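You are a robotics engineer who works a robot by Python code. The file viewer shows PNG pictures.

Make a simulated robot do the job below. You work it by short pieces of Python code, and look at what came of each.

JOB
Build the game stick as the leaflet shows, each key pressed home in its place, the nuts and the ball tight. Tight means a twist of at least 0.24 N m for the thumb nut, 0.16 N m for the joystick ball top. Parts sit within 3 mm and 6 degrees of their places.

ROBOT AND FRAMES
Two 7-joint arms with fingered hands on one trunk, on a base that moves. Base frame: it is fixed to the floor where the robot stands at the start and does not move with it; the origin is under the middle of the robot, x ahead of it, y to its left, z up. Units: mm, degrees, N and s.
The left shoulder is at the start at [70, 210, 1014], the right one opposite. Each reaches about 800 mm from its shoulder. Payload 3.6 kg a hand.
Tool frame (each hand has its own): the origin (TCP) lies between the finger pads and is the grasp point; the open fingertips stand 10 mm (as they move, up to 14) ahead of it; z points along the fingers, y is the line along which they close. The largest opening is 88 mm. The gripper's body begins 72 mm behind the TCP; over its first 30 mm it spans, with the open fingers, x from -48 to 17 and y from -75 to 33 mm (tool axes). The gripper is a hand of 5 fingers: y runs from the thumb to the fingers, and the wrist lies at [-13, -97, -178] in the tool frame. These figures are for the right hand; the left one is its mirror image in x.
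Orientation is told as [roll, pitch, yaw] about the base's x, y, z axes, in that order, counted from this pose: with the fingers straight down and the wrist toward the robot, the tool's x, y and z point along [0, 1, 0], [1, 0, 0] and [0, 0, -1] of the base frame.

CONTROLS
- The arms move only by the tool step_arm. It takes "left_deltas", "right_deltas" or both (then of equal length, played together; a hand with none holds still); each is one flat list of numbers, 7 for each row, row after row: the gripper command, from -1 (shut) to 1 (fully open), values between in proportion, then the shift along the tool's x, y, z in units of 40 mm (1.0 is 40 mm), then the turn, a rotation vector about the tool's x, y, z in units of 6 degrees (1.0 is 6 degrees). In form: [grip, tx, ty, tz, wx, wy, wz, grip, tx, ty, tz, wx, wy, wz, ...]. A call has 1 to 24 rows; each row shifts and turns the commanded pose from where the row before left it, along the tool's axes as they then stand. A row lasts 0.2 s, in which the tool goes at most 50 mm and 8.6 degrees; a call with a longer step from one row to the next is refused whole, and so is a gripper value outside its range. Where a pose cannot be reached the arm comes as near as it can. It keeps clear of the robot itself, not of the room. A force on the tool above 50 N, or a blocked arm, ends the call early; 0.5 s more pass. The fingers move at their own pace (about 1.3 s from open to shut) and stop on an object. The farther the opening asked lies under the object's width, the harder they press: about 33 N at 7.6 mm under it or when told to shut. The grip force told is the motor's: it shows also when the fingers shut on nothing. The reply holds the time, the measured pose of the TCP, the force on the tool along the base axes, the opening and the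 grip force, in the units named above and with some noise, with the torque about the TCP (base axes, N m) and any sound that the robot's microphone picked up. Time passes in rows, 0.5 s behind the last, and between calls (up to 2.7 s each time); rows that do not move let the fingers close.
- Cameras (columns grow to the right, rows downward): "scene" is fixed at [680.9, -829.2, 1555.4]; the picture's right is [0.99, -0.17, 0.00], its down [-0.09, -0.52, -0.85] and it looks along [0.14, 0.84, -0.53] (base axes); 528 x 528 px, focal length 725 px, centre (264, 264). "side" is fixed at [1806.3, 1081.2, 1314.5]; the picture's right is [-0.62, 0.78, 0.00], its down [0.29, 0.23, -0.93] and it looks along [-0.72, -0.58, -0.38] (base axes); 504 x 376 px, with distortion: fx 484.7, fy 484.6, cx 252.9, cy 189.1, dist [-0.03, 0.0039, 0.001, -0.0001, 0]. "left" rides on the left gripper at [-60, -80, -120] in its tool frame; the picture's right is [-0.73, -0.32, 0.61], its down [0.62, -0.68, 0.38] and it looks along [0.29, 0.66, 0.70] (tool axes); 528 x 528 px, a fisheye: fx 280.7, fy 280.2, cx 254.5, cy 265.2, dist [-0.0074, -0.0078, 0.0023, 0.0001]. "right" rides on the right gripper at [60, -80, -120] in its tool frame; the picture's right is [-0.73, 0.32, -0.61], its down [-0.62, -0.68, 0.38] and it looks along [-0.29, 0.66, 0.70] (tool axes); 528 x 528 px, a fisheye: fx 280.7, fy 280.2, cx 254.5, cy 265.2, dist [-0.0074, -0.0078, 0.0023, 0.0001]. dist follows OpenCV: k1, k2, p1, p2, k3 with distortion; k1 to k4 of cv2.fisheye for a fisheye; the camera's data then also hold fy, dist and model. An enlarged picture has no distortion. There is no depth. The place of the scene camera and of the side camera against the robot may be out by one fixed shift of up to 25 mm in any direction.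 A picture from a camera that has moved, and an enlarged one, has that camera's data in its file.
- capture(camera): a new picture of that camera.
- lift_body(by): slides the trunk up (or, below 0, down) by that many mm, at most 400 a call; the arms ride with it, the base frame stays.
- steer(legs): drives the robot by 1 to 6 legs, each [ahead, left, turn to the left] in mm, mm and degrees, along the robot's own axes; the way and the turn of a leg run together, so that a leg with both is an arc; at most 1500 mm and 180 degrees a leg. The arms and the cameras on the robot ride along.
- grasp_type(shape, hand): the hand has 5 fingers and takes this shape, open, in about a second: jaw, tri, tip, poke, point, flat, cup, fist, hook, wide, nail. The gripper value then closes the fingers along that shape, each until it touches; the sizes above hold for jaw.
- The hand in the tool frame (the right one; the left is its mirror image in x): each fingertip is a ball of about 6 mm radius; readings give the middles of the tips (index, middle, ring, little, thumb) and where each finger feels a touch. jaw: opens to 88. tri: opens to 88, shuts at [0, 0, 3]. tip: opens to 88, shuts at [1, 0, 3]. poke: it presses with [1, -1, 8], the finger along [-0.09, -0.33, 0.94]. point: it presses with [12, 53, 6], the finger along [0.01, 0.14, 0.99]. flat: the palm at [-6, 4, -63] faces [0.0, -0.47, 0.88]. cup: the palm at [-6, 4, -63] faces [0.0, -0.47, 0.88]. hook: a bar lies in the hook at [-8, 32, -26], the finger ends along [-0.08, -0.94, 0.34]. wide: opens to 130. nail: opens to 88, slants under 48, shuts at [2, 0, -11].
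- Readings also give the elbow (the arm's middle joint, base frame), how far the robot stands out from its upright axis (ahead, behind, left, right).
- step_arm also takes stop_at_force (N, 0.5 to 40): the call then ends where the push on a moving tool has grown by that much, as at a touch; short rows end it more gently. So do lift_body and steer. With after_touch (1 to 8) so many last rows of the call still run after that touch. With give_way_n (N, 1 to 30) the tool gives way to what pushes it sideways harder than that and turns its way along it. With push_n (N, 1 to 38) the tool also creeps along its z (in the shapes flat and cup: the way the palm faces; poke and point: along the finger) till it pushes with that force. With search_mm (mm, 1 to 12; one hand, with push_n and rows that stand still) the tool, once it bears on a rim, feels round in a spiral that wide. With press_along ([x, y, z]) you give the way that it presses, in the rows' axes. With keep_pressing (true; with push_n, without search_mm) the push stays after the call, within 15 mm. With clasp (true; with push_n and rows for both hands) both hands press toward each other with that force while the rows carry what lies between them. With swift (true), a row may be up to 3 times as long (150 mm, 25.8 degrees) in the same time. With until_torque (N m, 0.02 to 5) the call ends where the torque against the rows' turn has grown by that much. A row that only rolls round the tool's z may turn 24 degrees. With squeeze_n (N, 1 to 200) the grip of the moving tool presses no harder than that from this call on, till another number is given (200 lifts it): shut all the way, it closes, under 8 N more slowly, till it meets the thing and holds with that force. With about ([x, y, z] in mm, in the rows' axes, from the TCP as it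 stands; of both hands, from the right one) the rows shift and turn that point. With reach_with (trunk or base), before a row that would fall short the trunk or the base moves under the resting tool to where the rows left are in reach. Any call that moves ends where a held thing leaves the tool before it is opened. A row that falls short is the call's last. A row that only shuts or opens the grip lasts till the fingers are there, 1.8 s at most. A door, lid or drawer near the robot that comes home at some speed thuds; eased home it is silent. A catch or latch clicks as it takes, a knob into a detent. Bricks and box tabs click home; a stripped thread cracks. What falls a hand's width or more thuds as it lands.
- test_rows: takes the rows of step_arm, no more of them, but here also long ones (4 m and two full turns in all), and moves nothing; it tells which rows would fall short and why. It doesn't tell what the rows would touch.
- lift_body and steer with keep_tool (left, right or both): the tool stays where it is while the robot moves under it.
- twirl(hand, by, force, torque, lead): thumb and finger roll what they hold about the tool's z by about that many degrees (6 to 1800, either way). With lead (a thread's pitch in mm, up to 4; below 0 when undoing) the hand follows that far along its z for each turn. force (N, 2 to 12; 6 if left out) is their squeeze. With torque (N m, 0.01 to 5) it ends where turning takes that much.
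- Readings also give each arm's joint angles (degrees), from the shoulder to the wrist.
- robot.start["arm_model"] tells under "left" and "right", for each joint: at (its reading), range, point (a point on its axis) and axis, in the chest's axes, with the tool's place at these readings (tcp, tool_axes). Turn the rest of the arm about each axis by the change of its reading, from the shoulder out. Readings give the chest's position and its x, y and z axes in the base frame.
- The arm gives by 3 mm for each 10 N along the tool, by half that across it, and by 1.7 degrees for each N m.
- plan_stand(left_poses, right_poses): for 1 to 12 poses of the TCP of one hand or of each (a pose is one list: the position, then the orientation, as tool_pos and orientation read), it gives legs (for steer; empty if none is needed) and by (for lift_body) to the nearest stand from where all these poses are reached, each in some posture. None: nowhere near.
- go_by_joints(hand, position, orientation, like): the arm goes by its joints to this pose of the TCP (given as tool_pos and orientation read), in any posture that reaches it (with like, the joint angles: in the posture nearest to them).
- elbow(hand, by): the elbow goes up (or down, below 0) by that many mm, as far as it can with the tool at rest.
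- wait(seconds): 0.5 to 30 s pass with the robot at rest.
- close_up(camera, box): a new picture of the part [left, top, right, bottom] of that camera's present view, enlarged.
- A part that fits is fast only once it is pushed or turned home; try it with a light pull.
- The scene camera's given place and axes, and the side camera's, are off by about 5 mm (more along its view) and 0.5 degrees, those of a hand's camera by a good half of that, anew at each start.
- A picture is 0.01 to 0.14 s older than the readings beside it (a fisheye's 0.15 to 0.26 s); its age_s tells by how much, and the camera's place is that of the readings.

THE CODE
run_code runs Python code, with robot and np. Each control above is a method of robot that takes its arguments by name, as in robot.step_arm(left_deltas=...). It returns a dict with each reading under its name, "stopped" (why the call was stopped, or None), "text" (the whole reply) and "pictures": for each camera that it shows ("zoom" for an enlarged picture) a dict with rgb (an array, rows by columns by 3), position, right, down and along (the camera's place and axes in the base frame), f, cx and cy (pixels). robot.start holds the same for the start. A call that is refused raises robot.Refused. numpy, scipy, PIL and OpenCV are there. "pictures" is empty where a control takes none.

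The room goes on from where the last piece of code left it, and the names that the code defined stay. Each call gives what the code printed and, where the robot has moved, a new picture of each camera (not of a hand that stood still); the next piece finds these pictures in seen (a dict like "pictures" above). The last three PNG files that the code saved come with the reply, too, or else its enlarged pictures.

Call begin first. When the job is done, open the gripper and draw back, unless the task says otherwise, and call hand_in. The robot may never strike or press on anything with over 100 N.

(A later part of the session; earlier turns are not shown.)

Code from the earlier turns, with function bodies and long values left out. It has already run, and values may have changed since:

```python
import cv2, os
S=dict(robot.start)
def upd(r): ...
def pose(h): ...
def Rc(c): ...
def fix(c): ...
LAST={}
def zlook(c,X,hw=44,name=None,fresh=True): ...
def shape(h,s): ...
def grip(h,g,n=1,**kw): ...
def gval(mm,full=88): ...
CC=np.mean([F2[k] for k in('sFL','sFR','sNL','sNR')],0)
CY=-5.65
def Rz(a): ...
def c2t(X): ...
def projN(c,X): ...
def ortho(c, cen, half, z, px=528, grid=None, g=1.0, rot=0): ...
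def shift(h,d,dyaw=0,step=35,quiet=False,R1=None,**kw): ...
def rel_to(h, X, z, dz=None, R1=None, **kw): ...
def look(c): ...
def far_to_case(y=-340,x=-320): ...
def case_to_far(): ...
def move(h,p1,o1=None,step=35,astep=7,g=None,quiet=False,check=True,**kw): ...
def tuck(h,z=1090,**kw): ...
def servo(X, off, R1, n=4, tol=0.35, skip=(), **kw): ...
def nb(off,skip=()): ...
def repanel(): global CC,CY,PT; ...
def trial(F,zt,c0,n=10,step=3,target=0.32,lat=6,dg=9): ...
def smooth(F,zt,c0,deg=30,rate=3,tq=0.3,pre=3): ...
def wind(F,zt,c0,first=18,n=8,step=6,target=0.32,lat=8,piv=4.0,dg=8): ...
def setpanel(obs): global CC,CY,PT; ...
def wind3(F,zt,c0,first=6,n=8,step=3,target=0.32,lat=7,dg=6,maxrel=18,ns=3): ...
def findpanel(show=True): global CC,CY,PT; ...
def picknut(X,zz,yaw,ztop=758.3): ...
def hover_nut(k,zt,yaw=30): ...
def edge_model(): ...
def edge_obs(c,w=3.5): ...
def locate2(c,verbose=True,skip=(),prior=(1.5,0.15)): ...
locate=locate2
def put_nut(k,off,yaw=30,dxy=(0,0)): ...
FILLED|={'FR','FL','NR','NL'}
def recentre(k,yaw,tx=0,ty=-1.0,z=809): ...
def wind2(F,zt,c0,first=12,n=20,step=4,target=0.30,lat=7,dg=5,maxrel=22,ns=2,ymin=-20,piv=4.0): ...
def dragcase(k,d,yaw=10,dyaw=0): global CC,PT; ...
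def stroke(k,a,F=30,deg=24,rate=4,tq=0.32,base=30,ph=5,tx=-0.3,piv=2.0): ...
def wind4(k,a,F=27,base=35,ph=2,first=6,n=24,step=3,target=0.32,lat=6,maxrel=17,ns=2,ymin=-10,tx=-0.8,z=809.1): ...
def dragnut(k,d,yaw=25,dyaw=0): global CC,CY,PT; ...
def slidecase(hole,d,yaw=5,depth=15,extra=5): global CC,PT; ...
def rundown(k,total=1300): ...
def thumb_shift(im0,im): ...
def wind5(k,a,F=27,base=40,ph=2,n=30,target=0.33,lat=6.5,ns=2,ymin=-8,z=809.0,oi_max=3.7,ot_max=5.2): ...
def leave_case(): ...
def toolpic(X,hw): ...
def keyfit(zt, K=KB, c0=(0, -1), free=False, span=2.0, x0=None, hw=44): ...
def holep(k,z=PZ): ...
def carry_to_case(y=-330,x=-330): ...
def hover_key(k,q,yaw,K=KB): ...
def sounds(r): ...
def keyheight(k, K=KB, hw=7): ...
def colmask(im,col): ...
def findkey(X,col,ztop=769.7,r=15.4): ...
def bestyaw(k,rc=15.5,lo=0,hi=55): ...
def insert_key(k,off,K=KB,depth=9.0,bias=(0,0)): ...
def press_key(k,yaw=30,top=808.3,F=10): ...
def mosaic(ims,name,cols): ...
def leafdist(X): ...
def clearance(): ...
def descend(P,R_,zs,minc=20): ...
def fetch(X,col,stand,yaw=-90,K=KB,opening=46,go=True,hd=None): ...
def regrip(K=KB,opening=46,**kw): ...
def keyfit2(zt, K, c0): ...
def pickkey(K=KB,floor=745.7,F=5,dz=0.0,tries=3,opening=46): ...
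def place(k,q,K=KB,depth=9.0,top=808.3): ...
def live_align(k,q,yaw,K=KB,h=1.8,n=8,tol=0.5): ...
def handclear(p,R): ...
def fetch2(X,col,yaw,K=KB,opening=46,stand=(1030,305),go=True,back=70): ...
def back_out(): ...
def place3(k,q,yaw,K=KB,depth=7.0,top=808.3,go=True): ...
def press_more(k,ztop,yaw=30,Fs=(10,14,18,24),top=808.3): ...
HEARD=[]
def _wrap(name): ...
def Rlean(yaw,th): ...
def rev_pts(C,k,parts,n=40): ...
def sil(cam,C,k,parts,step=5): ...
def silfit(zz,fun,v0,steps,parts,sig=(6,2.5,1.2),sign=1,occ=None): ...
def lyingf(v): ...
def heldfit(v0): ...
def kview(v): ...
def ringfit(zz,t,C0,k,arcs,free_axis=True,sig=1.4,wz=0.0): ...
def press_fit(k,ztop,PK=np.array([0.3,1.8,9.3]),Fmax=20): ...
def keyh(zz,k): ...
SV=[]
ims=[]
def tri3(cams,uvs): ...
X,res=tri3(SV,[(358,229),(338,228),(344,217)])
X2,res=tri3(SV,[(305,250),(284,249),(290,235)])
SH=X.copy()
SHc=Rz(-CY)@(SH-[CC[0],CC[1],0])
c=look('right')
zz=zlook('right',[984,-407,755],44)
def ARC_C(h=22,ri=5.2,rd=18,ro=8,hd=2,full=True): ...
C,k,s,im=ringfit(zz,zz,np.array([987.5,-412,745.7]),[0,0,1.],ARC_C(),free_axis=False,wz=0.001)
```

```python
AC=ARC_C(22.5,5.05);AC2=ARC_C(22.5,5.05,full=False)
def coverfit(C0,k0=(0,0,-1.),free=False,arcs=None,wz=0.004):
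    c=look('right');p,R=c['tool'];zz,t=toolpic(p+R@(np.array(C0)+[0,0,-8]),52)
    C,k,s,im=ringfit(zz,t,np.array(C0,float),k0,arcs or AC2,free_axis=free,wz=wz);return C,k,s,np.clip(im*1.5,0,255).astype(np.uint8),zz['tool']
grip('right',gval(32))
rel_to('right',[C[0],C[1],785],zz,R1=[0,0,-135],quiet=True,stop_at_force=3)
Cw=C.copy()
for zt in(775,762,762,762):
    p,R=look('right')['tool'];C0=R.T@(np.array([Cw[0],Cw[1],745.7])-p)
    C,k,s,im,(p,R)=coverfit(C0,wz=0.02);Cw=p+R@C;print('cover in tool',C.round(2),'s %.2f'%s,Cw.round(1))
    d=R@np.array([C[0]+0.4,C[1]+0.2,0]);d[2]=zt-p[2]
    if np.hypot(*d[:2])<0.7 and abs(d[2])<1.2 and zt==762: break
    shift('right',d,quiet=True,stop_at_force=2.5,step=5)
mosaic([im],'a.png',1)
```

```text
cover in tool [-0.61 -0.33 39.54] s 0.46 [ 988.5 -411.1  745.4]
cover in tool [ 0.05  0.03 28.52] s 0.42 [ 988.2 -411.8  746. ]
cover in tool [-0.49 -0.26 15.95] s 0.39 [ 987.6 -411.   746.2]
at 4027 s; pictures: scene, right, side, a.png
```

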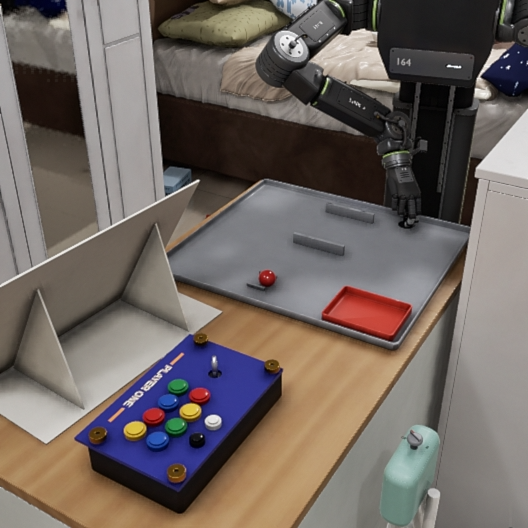

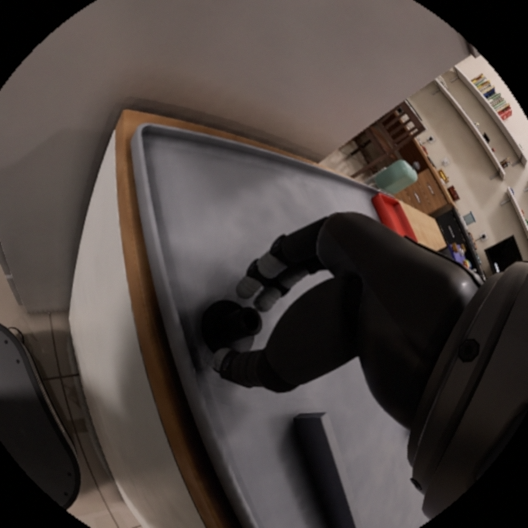

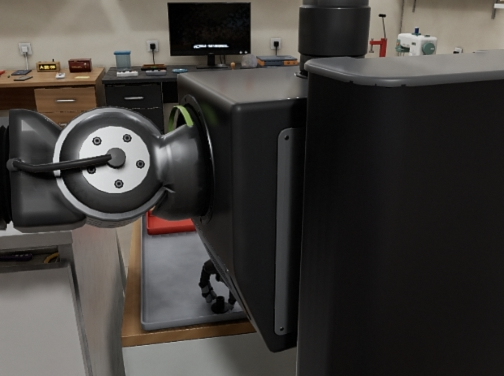

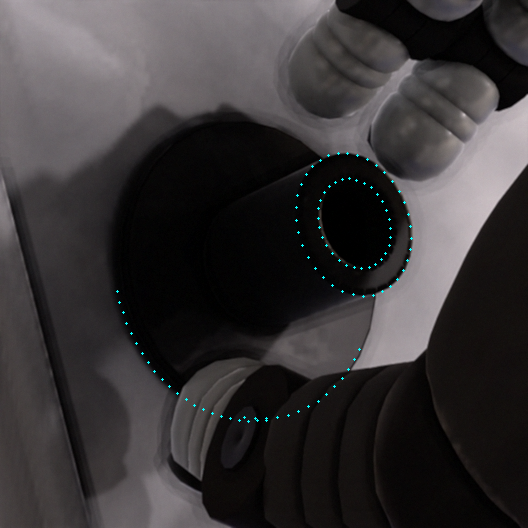

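```python
AC2=[(18,2,-np.arange(55,135,4)),(18,0.1,np.arange(-70,25,4)),(8,22.5,np.arange(0,360,10)),(5.05,22.5,np.arange(0,360,12))]
grip('right',-1,squeeze_n=6);grip('right',-1,n=3);print(S['right_touch'],S['right_finger_gap'])
shift('right',[0,0,30],step=8,quiet=True);shift('right',[-60,20,0],step=20,quiet=True)
C,k,s,im,_=coverfit([-0.4,0,16.2],free=True);print(C.round(2),k.round(3),s,S['right_touch'])
upd(robot.wait(seconds=8));C,k,s,im2,_=coverfit(C,k,free=True);print(C.round(2),k.round(3),s,S['right_touch'])
mosaic([im,im2],'a.png',2)
```

```text
[[5.4, 4.7, 3.5], [-4.3, 7.4, 2.3], None, None, [-0.5, -6.5, 2.5]] 7.7
[-2.42  0.38 16.64] [-0.01  0.01 -1.  ] 0.49136949533495006 [[6.5, 3.3, 3.8], [-4.7, 7.4, 2.5], None, None, [-0.2, -7.7, 3.7]]
[-2.62  0.54 17.06] [ 0.01  0.03 -1.  ] 0.4931542124187368 [[4.4, 4.5, 4.2], [-5.2, 6.7, 3.0], None, None, [0.2, -7.4, 2.8]]
at 4042 s; pictures: scene, right, side, a.png
```

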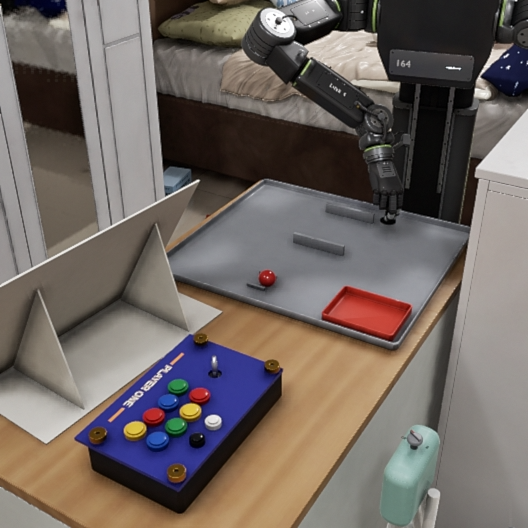

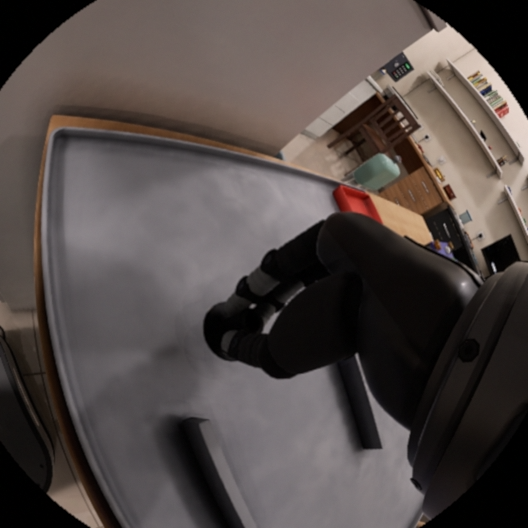

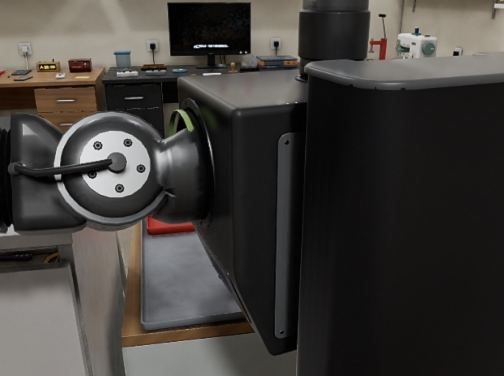

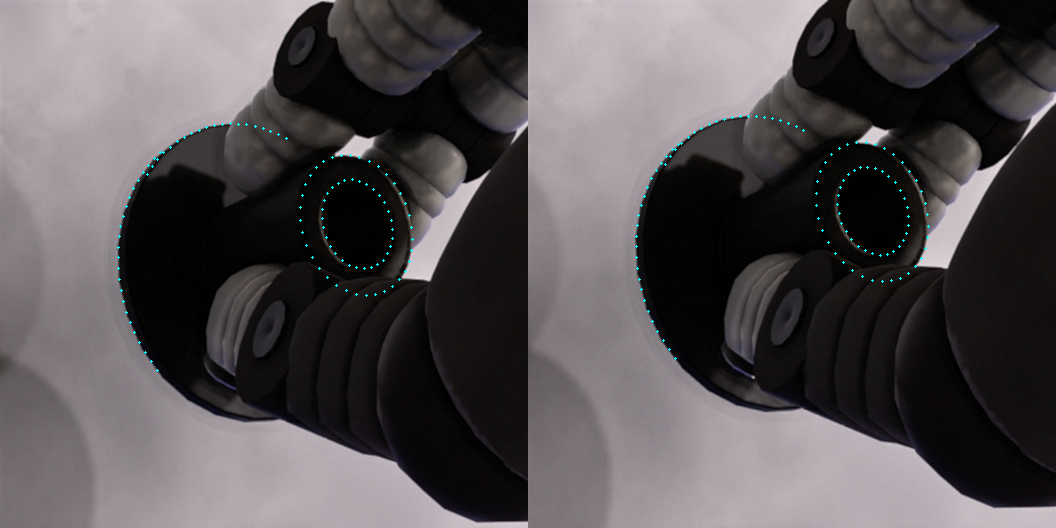

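```python
for i in range(3):
    upd(robot.wait(seconds=10));shift('right',[0,(-1)**i*60,0],quiet=True);C,k,s,im2,_=coverfit(C,k,free=True);print(C.round(2),k.round(3),round(s,2),S['right_touch'],S['right_fingertips'][0],S['right_fingertips'][1],S['right_fingertips'][4])
mosaic([im2],'a.png',1)
```

```text
[-3.45  0.48 16.96] [ 0.02  0.02 -1.  ] 0.5 [[4.4, 3.6, 4.4], [-5.1, 6.8, 3.1], None, None, [-1.1, -7.3, 3.2]] [7.3, 6.7, 3.9] [-6.5, 10.1, 3.1] [-0.7, -11.8, 1.6]
[-2.98  0.41 17.24] [-0.01  0.02 -1.  ] 0.5 [[5.2, 4.8, 4.7], [-4.9, 7.2, 3.4], None, None, [-1.3, -6.7, 2.4]] [7.3, 6.7, 3.9] [-7.4, 10.5, 4.0] [0.1, -12.5, 3.5]
[-3.58  0.13 17.13] [ 0.04  0.04 -1.  ] 0.5 [[6.0, 3.6, 3.5], [-3.5, 7.0, 3.1], None, None, [0.4, -8.4, 2.7]] [7.3, 6.7, 3.9] [-6.9, 9.6, 3.5] [-1.0, -12.2, 2.7]
at 4076 s; pictures: scene, right, side, a.png
```

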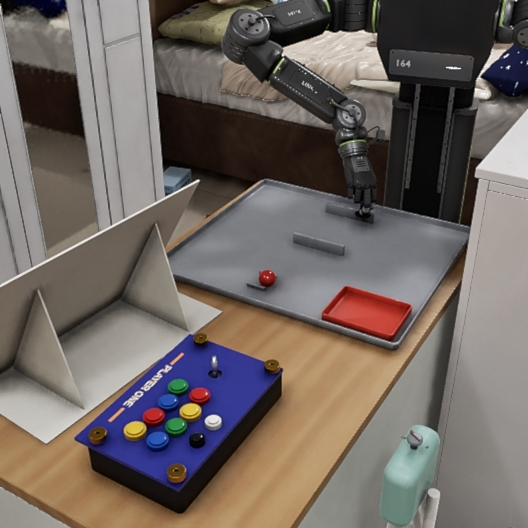

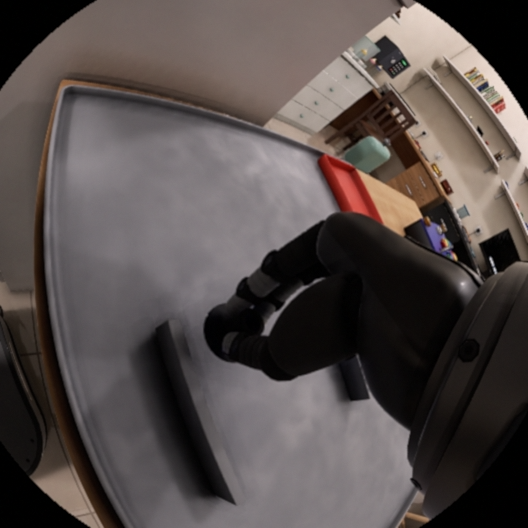

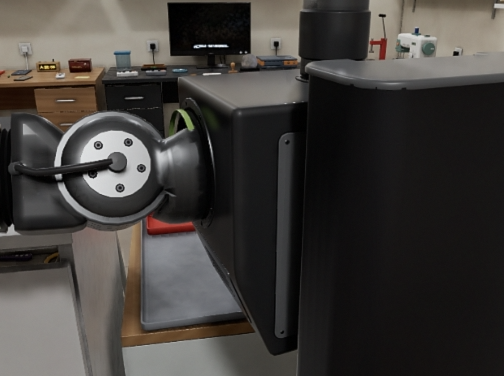

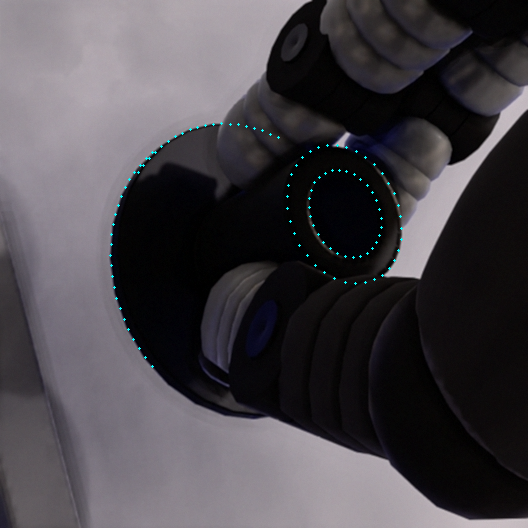

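```python
move('right',[900,-430,790],quiet=True);move('right',[900,-430,774],quiet=True)
for i in range(6):
    upd(robot.wait(seconds=10));shift('right',[50,0,0],quiet=True);shift('right',[-50,-40,0],quiet=True,dyaw=-12);shift('right',[0,40,0],quiet=True,dyaw=12)
    C,k,s,im2,_=coverfit(C,k,free=True);print(C.round(2),k.round(3),round(s,2),S['right_touch'][0],S['right_fingertips'][0],S['right_fingertips'][1],S['right_fingertips'][4])
mosaic([im2],'a.png',1)
```

```text
[-4.58  0.43 16.35] [ 0.02 -0.   -1.  ] 0.42 [4.0, 3.4, 2.5] [7.3, 5.6, 2.9] [-8.2, 10.8, 2.8] [0.2, -11.5, 1.4]
[-4.92 -0.22 17.04] [ 0.04  0.04 -1.  ] 0.42 [4.3, 2.6, 2.9] [8.1, 7.0, 3.7] [-8.3, 10.6, 3.9] [-0.9, -12.2, 1.8]
[-5.22 -0.59 16.36] [ 0.04  0.03 -1.  ] 0.39 [3.6, 4.1, 3.4] [7.4, 5.3, 4.2] [-7.2, 10.0, 3.0] [-0.4, -12.4, 3.3]
[-5.39 -0.5  15.89] [ 0.07 -0.   -1.  ] 0.4 [3.1, 4.0, 3.4] [7.4, 5.3, 4.2] [-7.2, 10.0, 3.0] [-0.4, -12.4, 3.3]
[-5.71  0.02 15.56] [ 0.05  0.03 -1.  ] 0.39 [2.6, 3.8, 4.2] [7.9, 5.4, 2.9] [-8.4, 11.6, 3.6] [-1.5, -11.2, 2.1]
[-5.79 -0.49 15.83] [ 0.05  0.05 -1.  ] 0.39 [2.5, 4.1, 3.4] [8.4, 5.1, 3.0] [-7.8, 10.0, 3.2] [0.1, -10.9, 2.4]
at 4159 s; pictures: scene, right, side, a.png
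```

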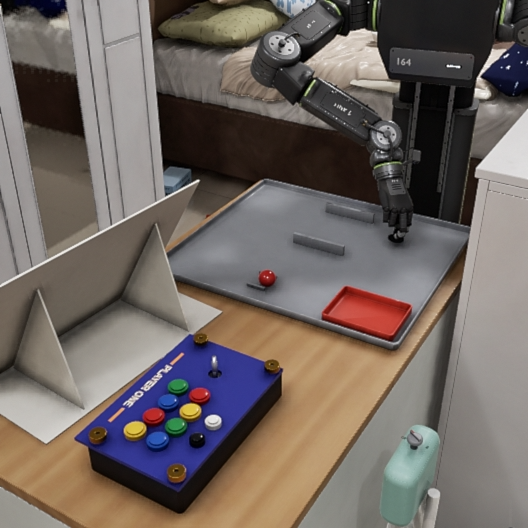

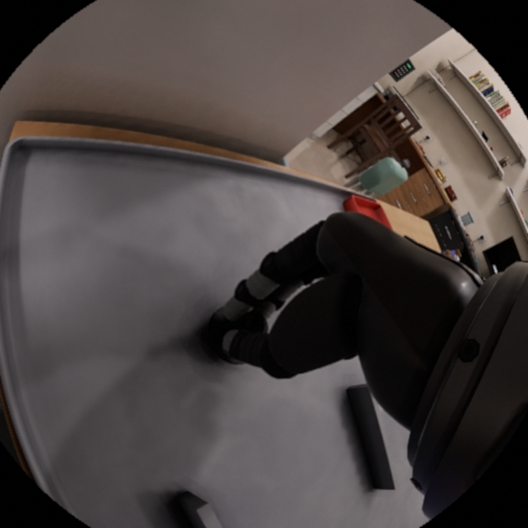

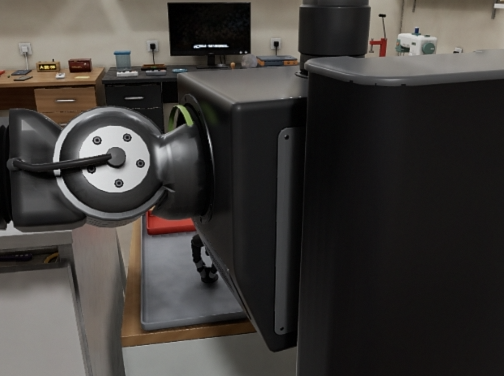

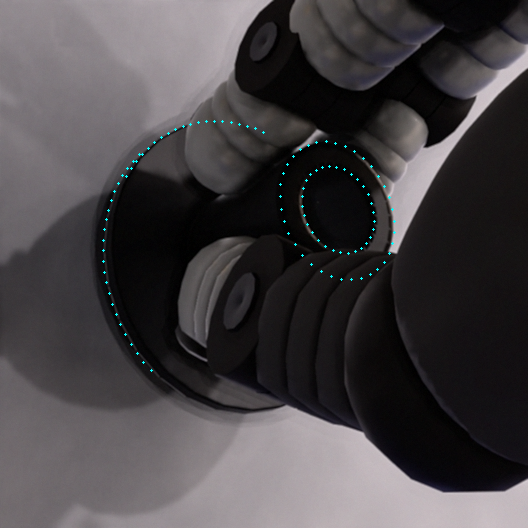

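```python
r=shift('right',[0,0,-14],step=1.2,stop_at_force=1.5,quiet=True);p,R=pose('right');Cw=p+R@C;print(r['stopped'],Cw.round(1))
grip('right',gval(32));shift('right',[0,0,2],quiet=True)
for i in range(6):
    p,R=look('right')['tool'];C0=R.T@(np.array([Cw[0],Cw[1],745.7])-p)
    C,k,s,im,(p,R)=coverfit(C0,wz=0.02);Cw=p+R@C;print('cover in tool',C.round(2),'s %.2f'%s,Cw.round(1))
    d=R@np.array([C[0]-1.2,C[1]+0.2,0]);d[2]=762-p[2]
    if np.hypot(*d[:2])<0.7 and abs(d[2])<1.2: break
    shift('right',d,quiet=True,stop_at_force=2.5,step=5)
mosaic([im],'b.png',1);assert s>0.3
grip('right',-1,squeeze_n=5);grip('right',-1,n=3);print(S['right_touch'],S['right_finger_gap'])
shift('right',[0,0,25],step=8,quiet=True)
C,k,s,im,_=coverfit([0.5,0,16.2],free=True);print(C.round(2),k.round(3),s,S['right_touch']);mosaic([im],'a.png',1)
```

```text
stopped in row 12 (right hand): the force on the tool changed by as much as was asked; the commanded pose now lies on the row's line, as far along as the tool got [ 898.2 -423.7  745.1]
cover in tool [-4.89 -0.02 16.85] s 0.43 [ 899.3 -425.7  745.5]
cover in tool [ 0.56  0.02 17.27] s 0.45 [ 899.  -424.9  746.1]
cover in tool [ 1.63 -1.28 15.02] s 0.44 [ 899.  -425.4  745.6]
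cover in tool [ 0.61 -0.03 15.99] s 0.41 [ 899.2 -424.8  745.9]
[[5.1, 5.9, 3.8], [-4.1, 6.1, 3.0], None, None, [-1.2, -7.1, 2.9]] 6.2
[-2.04  0.76 16.58] [ 0.08  0.01 -1.  ] 0.4744409663795749 [[4.9, 6.3, 4.2], [-4.5, 6.0, 3.0], None, None, [-1.0, -7.1, 2.6]]
at 4174 s; pictures: scene, right, side, b.png, a.png
```

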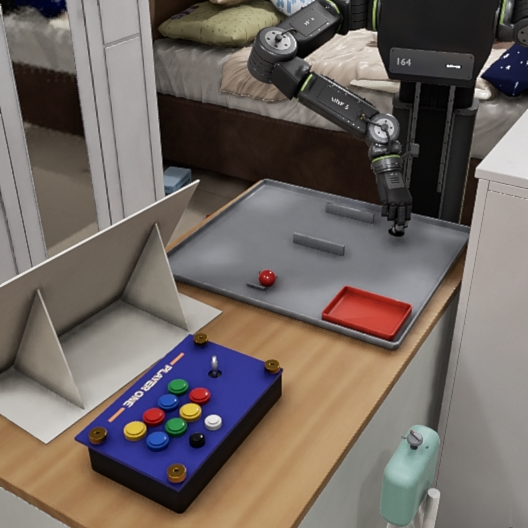

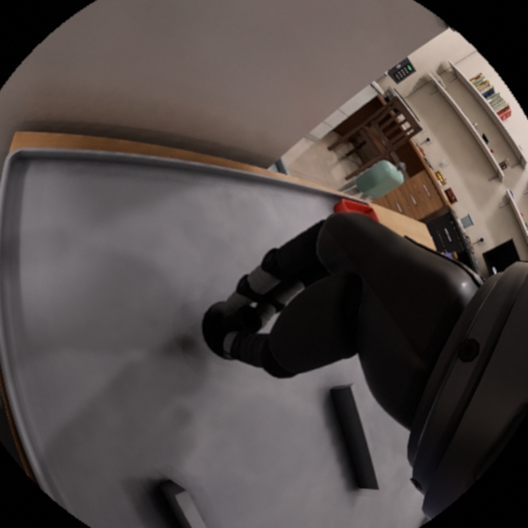

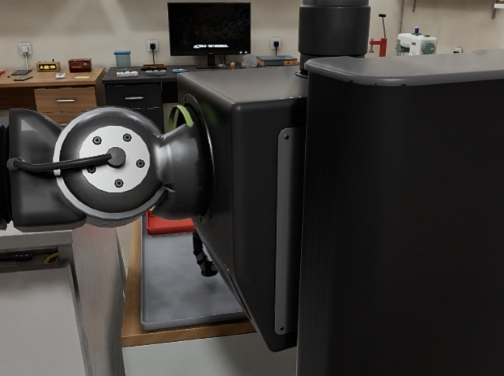

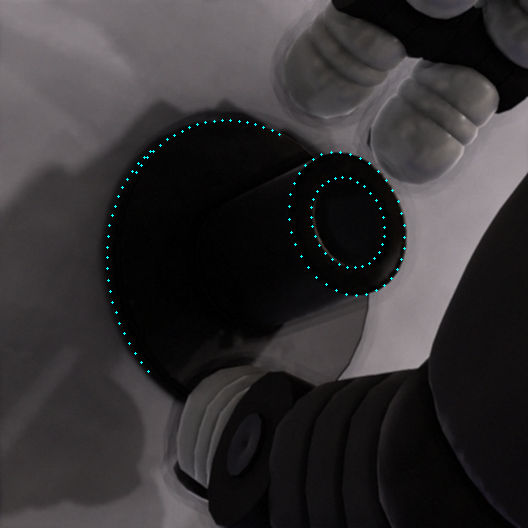

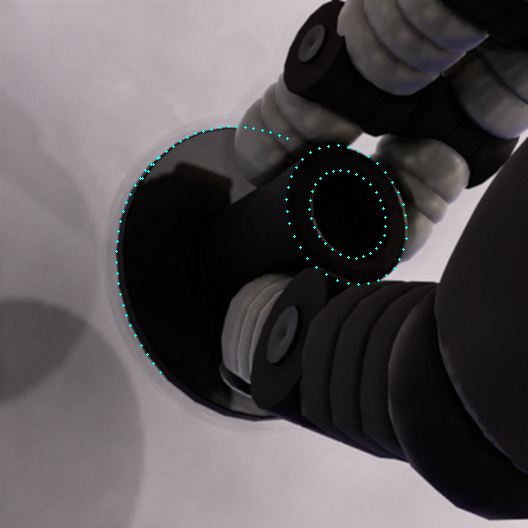

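```python
move('right',[890,-380,880],[0,0,-150],quiet=True,step=25)
move('right',[880,-280,980],[0,0,-160],quiet=True,step=25)
tuck('right');far_to_case(y=-330,x=-320)
assert S['right_touch'][0] and S['right_touch'][4]
move('right',[250,-490,905],[0,0,20],quiet=True)
C,k,s,im,_=coverfit(C,k,free=True);print(C.round(2),k.round(3),s,S['right_touch']);mosaic([im],'a.png',1)
```

```text
right pos [ 852.4 -230.7 1088.9] ori [   0.     0.  -167.7] F [ 1.2 -0.4  0.5] M [ 0.01 -0.    0.  ] gap 6.8 gf 3.5 
base [1411.  407.] heading -89.8 chest z 1149.9 stop None
base [484. 403.] heading -90.2 chest z 1150.8 stop None
base [-447.  399.] heading -89.6 chest z 1151.2 stop None
base [-465. -331.] heading -1.1 chest z 1149.7 stop None
base [-320. -330.] heading -0.1 chest z 1151.4 stop None
[-2.73 -2.63 18.15] [ 0.15  0.13 -0.98] 0.3949960554920132 [[5.0, 5.3, 4.2], [-4.9, 5.4, 3.2], None, None, [-0.6, -6.7, 3.3]]
at 4213 s; pictures: scene, right, left, side, a.png
```

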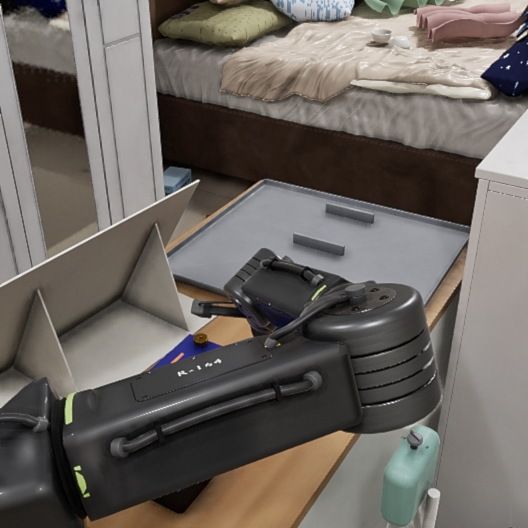

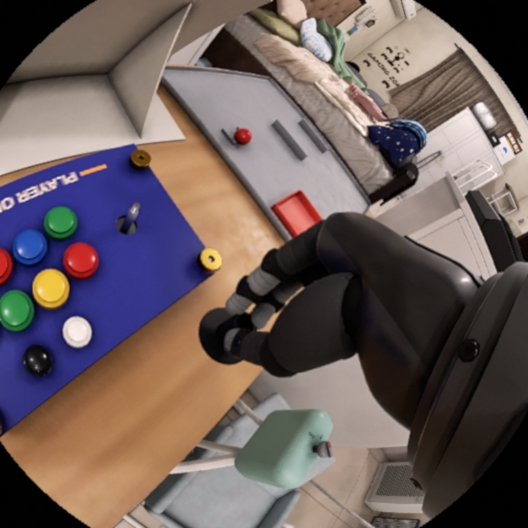

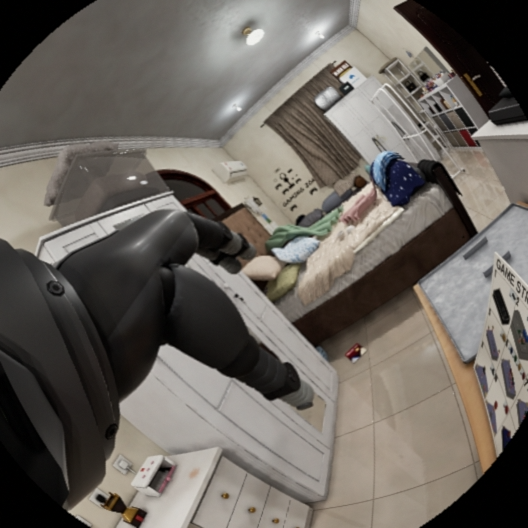

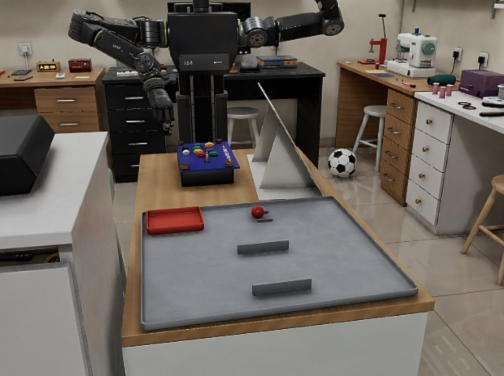

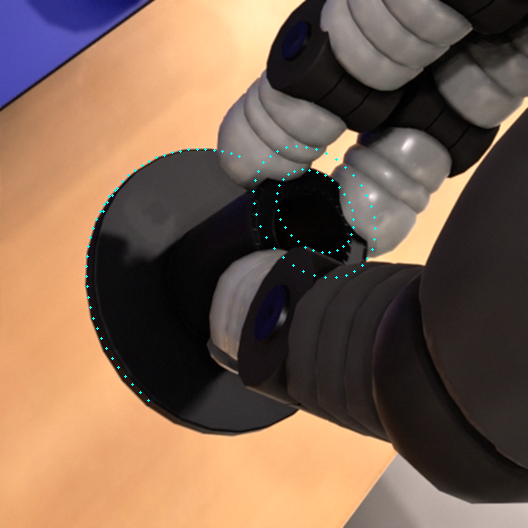

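```python
move('right',[250,-518,780],[0,0,20],quiet=True,step=30)
r=shift('right',[0,0,-22],step=2,stop_at_force=1.5,quiet=True);p,R=pose('right');print(r['stopped'],p.round(1),S['right_touch'])
grip('right',gval(32));shift('right',[0,0,12],quiet=True)
c=look('right');im=ortho(c,[250,-518],40,743,px=528);mosaic([im],'a.png',1)
```

```text
stopped in row 11 (right hand): the force on the tool changed by as much as was asked; the commanded pose now lies on the row's line, as far along as the tool got [ 250.5 -517.4  761.9] [[4.1, 4.4, 3.6], [-4.9, 5.9, 4.0], None, None, [-0.2, -8.0, 1.6]]
at 4221 s; pictures: scene, right, side, a.png
```

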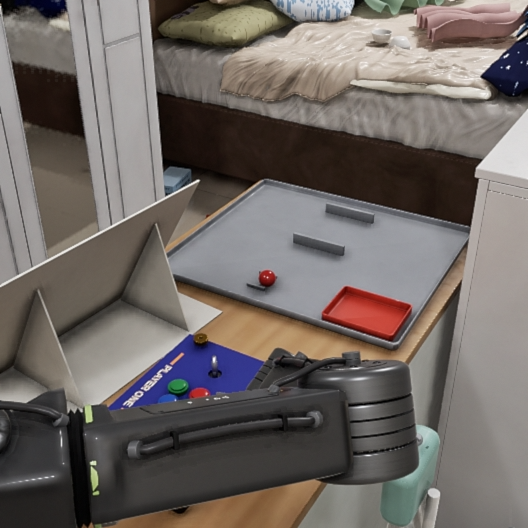

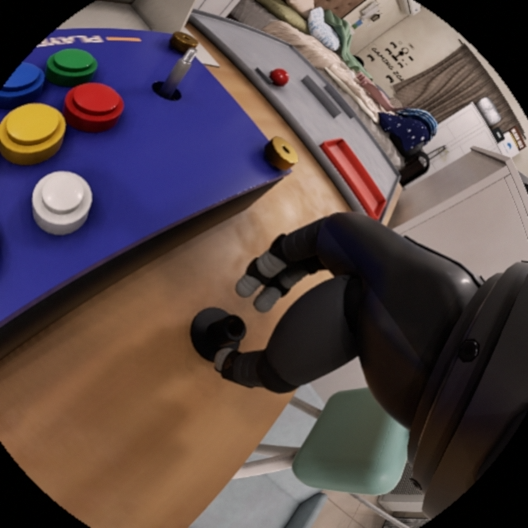

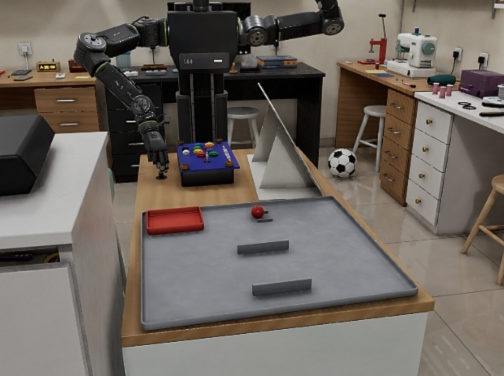

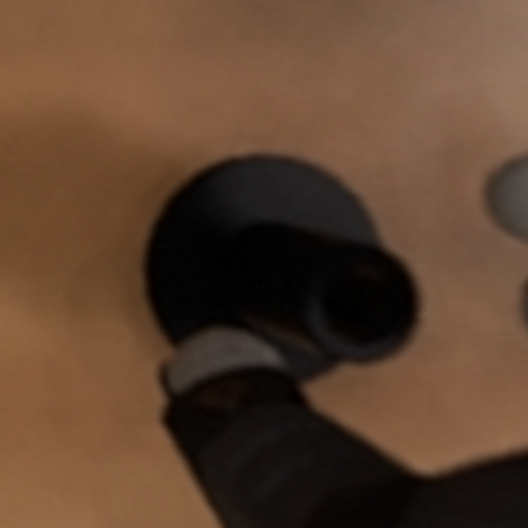

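```python
Cw=np.array([250,-519,741.])
for i in range(7):
    p,R=look('right')['tool'];C0=R.T@(np.array([Cw[0],Cw[1],741.])-p)
    C,k,s,im,(p,R)=coverfit(C0,wz=0.01);Cw=p+R@C;print('cover in tool',C.round(2),'s %.2f'%s,Cw.round(1))
    d=R@np.array([C[0]-0.4,C[1]+0.2,0]);d[2]=757-p[2]
    if np.hypot(*d[:2])<0.7 and abs(d[2])<1.2: break
    shift('right',d,quiet=True,stop_at_force=2.5,step=5)
mosaic([im],'b.png',1);assert s>0.3
grip('right',-1,squeeze_n=6);grip('right',-1,n=3);print(S['right_touch'],S['right_finger_gap'])
shift('right',[0,0,20],step=8,quiet=True);move('right',[255,-500,875],[0,0,20],quiet=True,step=25)
C,k,s,im,_=coverfit([-1,0,C[2]],free=True);print(C.round(2),k.round(3),s,S['right_touch']);mosaic([im],'a.png',1)
```

```text
cover in tool [-1.65  0.69 32.35] s 0.50 [ 251.1 -520.   740.2]
cover in tool [-0.13 -1.09 18.27] s 0.53 [ 251.9 -519.8  740.2]
cover in tool [ 0.25  0.06 16.76] s 0.53 [ 252.1 -519.8  740.1]
[[3.9, 6.5, 3.9], [-3.3, 4.9, 2.0], None, None, [0.2, -9.1, 3.1]] 6.7
[-1.   -0.26 17.63] [ 0.03  0.01 -1.  ] 0.5480719650458826 [[4.3, 5.7, 3.2], [-3.5, 3.8, 2.7], None, None, [0.1, -7.1, 2.3]]
at 4229 s; pictures: scene, right, side, b.png, a.png
```

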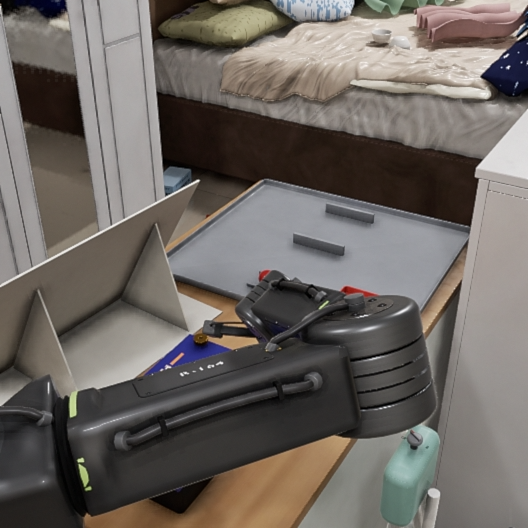

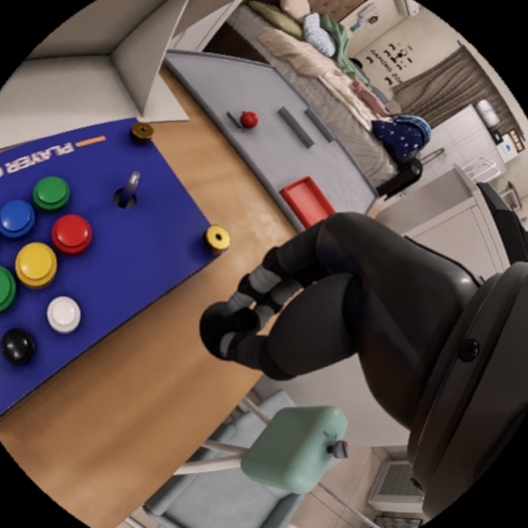

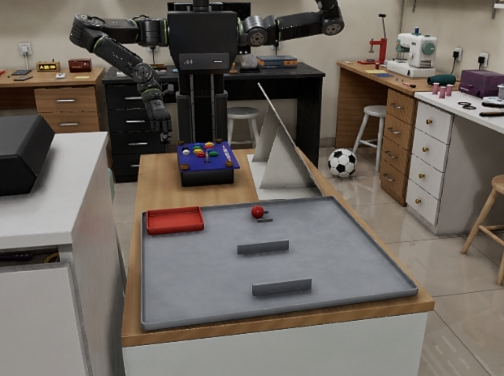

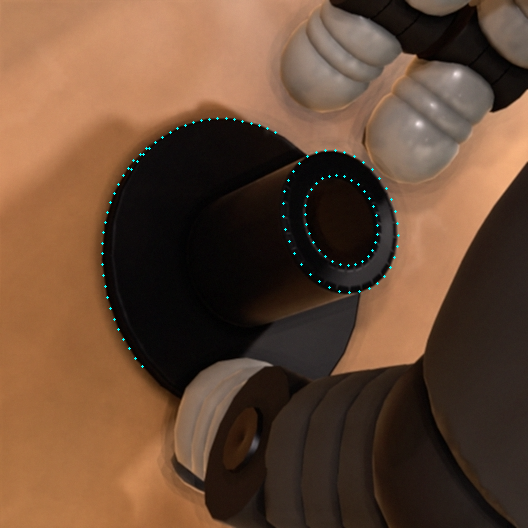

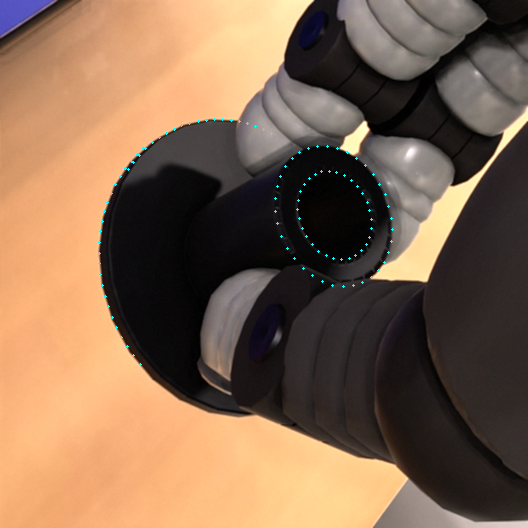

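```python
move('right',[SH[0],SH[1],872],[0,0,20],quiet=True,step=25)
servo(SH+[0,0,10],C,[0,0,20],tol=1.0,n=2,stop_at_force=2.5)
C,k,s,im,_=coverfit(C,k,free=True);print(C.round(2),k.round(3),s)
c=servo(SH+[0,0,2.5],C,[0,0,20],tol=0.6,n=4,stop_at_force=2.5)
p,R=c['tool'];e=SH+[0,0,2.5]-(p+R@C);assert np.hypot(*e[:2])<1.1
r=shift('right',[e[0]*0.5,e[1]*0.5,-10],step=1.5,stop_at_force=2,quiet=True);print(r['stopped']);nb(C)
C2,k2,s,im2,_=coverfit(C,k,free=True);print(C2.round(2),k2.round(3),s)
mosaic([im,im2,zlook('side',SH-[0,0,5],8)['rgb']],'a.png',3)
```

```text
err [ -2.1   -1.56 -10.93] ori [ 0.1 -0.3 20. ]
err [-0.37 -0.21 -0.68] ori [ 0.1 -0.3 20. ]
[-1.11 -0.14 17.55] [ 0.01 -0.   -1.  ] 0.4800000611207836
err [-0.5  -0.15 -8.27] ori [ 0.1 -0.3 20. ]
err [ 0.97  0.25 -0.81] ori [-0.1  0.3 20. ]
err [-0.75  0.25 -0.06] ori [-0.   0.3 20. ]
err [-0.2   0.07 -0.33] ori [ 0.  -0.1 20.5]
None
pt [ 284.79 -371.15  823.92] F [ 0.16 -0.22 -0.03] M [0.04, 0.01, 0.02] gap 5.7 [3.8, 5.9, 3.0] [-1.3, -8.7, 2.8]
[-1.   -0.1  17.56] [ 0.01 -0.02 -1.  ] 0.4639784864719808
at 4239 s; pictures: scene, right, side, a.png
```

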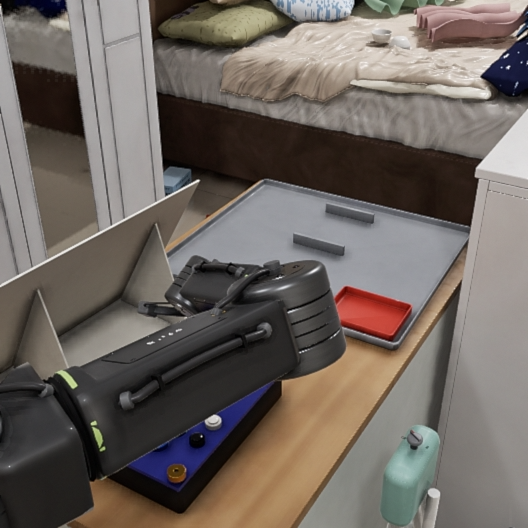

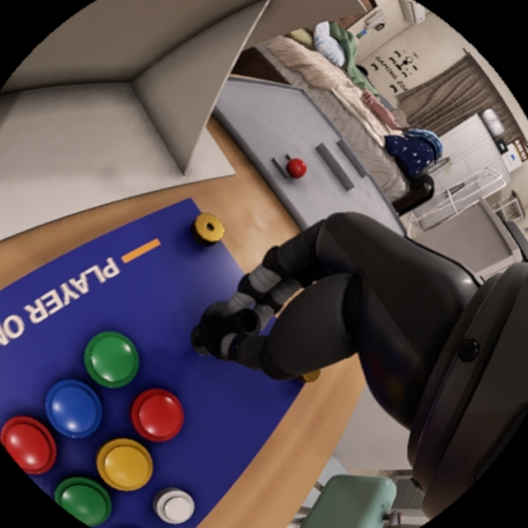

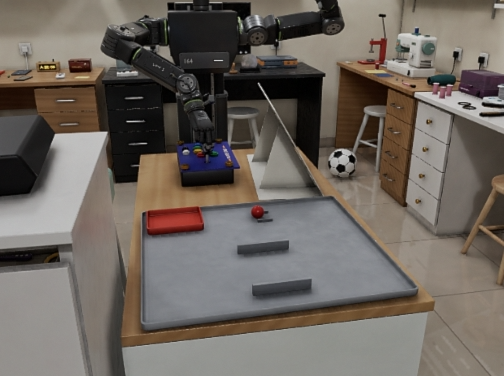

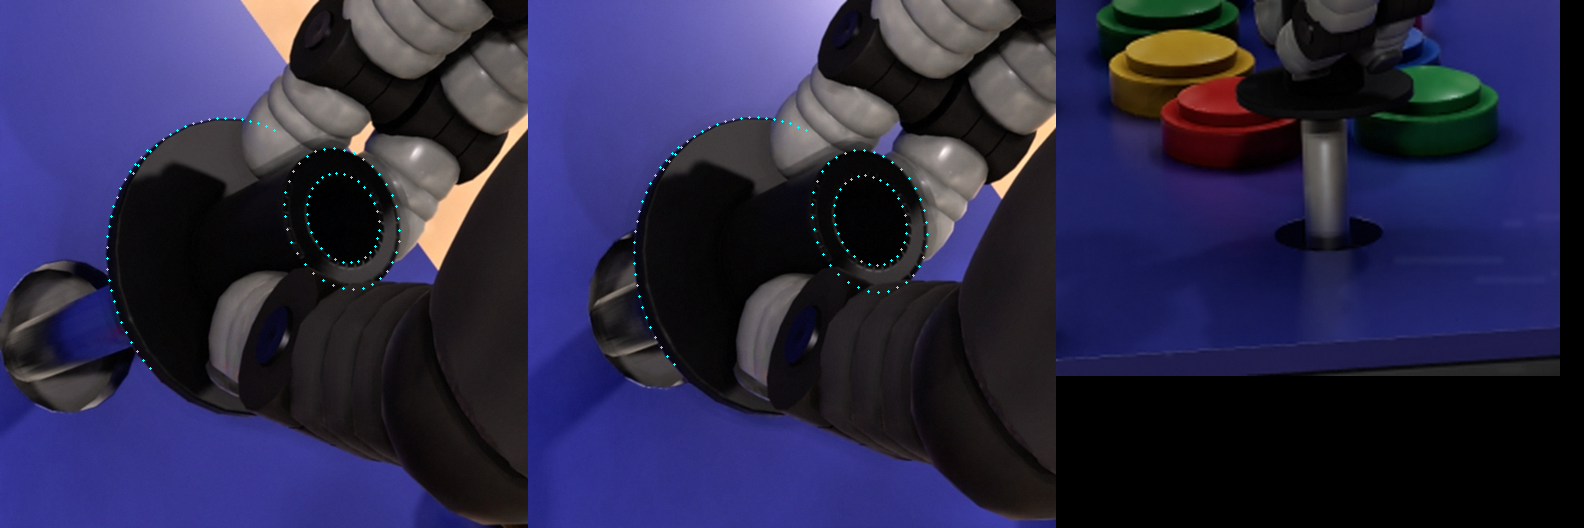

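```python
r=shift('right',[0.2,0,-14],step=1.5,stop_at_force=3,quiet=True);print(r['stopped']);c=nb(C)
if not r['stopped']:
    p,R=c['tool'];e=SH-(p+R@C);r=shift('right',[e[0]*0.6,e[1]*0.6,-16],step=1.5,stop_at_force=3,quiet=True);print(r['stopped']);c=nb(C)
C2,k2,s,im2,_=coverfit(C,k,free=True);print(C2.round(2),k2.round(3),s)
mosaic([im2,zlook('side',SH-[0,0,15],8)['rgb']],'a.png',2)
```

```text
None
pt [ 285.78 -371.57  809.84] F [ 0.74 -0.35 -0.25] M [-0.03, 0.0, -0.01] gap 7.1 [5.3, 6.1, 3.2] [0.2, -8.4, 2.2]
None
pt [ 285.42 -371.36  793.98] F [ 0.66 -1.07  2.1 ] M [0.01, -0.04, -0.03] gap 8.1 [5.9, 7.0, 3.3] [0.1, -7.6, 3.4]
[-0.76 -0.11 16.82] [-0.01 -0.01 -1.  ] 0.4156561352113967
at 4245 s; pictures: scene, right, side, a.png
```

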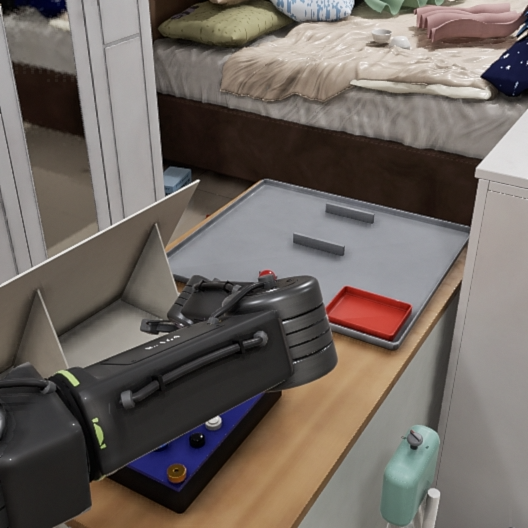

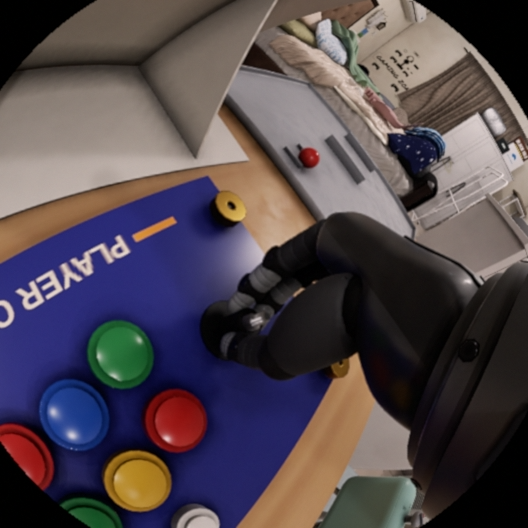

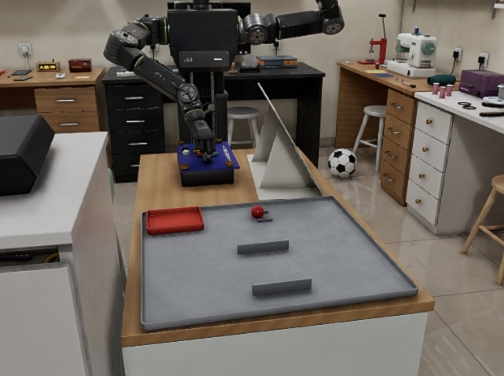

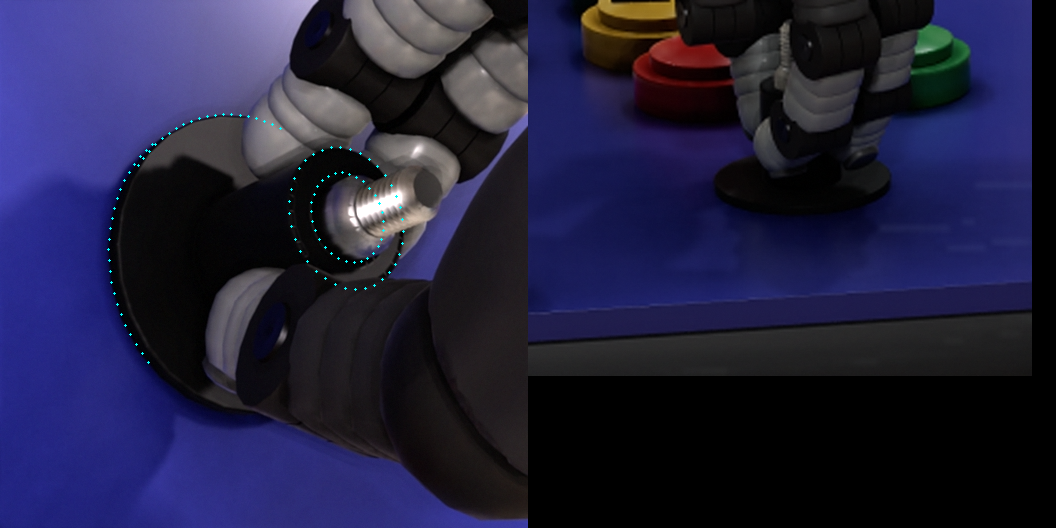

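```python
r=shift('right',[0,0,-2],step=1,quiet=True);nb(C)
grip('right',gval(34));shift('right',[0,0,50],quiet=True,stop_at_force=4)
FILLED.add('J')
zs=zlook('side',SH-[0,0,15],8);zz=zlook('right',SH-[0,0,20],40);mosaic([zs['rgb'],np.clip(zz['rgb']*1.4,0,255).astype(np.uint8),globals()['z10']['rgb']],'a.png',3);print(HEARD)
```

```text
pt [ 285.24 -371.61  793.2 ] F [ 1.32 -0.9   5.13] M [0.04, 0.01, -0.02] gap 8.1 [5.2, 6.5, 2.4] [0.2, -8.1, 1.9]
[('step_arm', None, 'heard: snap')]
at 4252 s; pictures: scene, right, side, a.png
```

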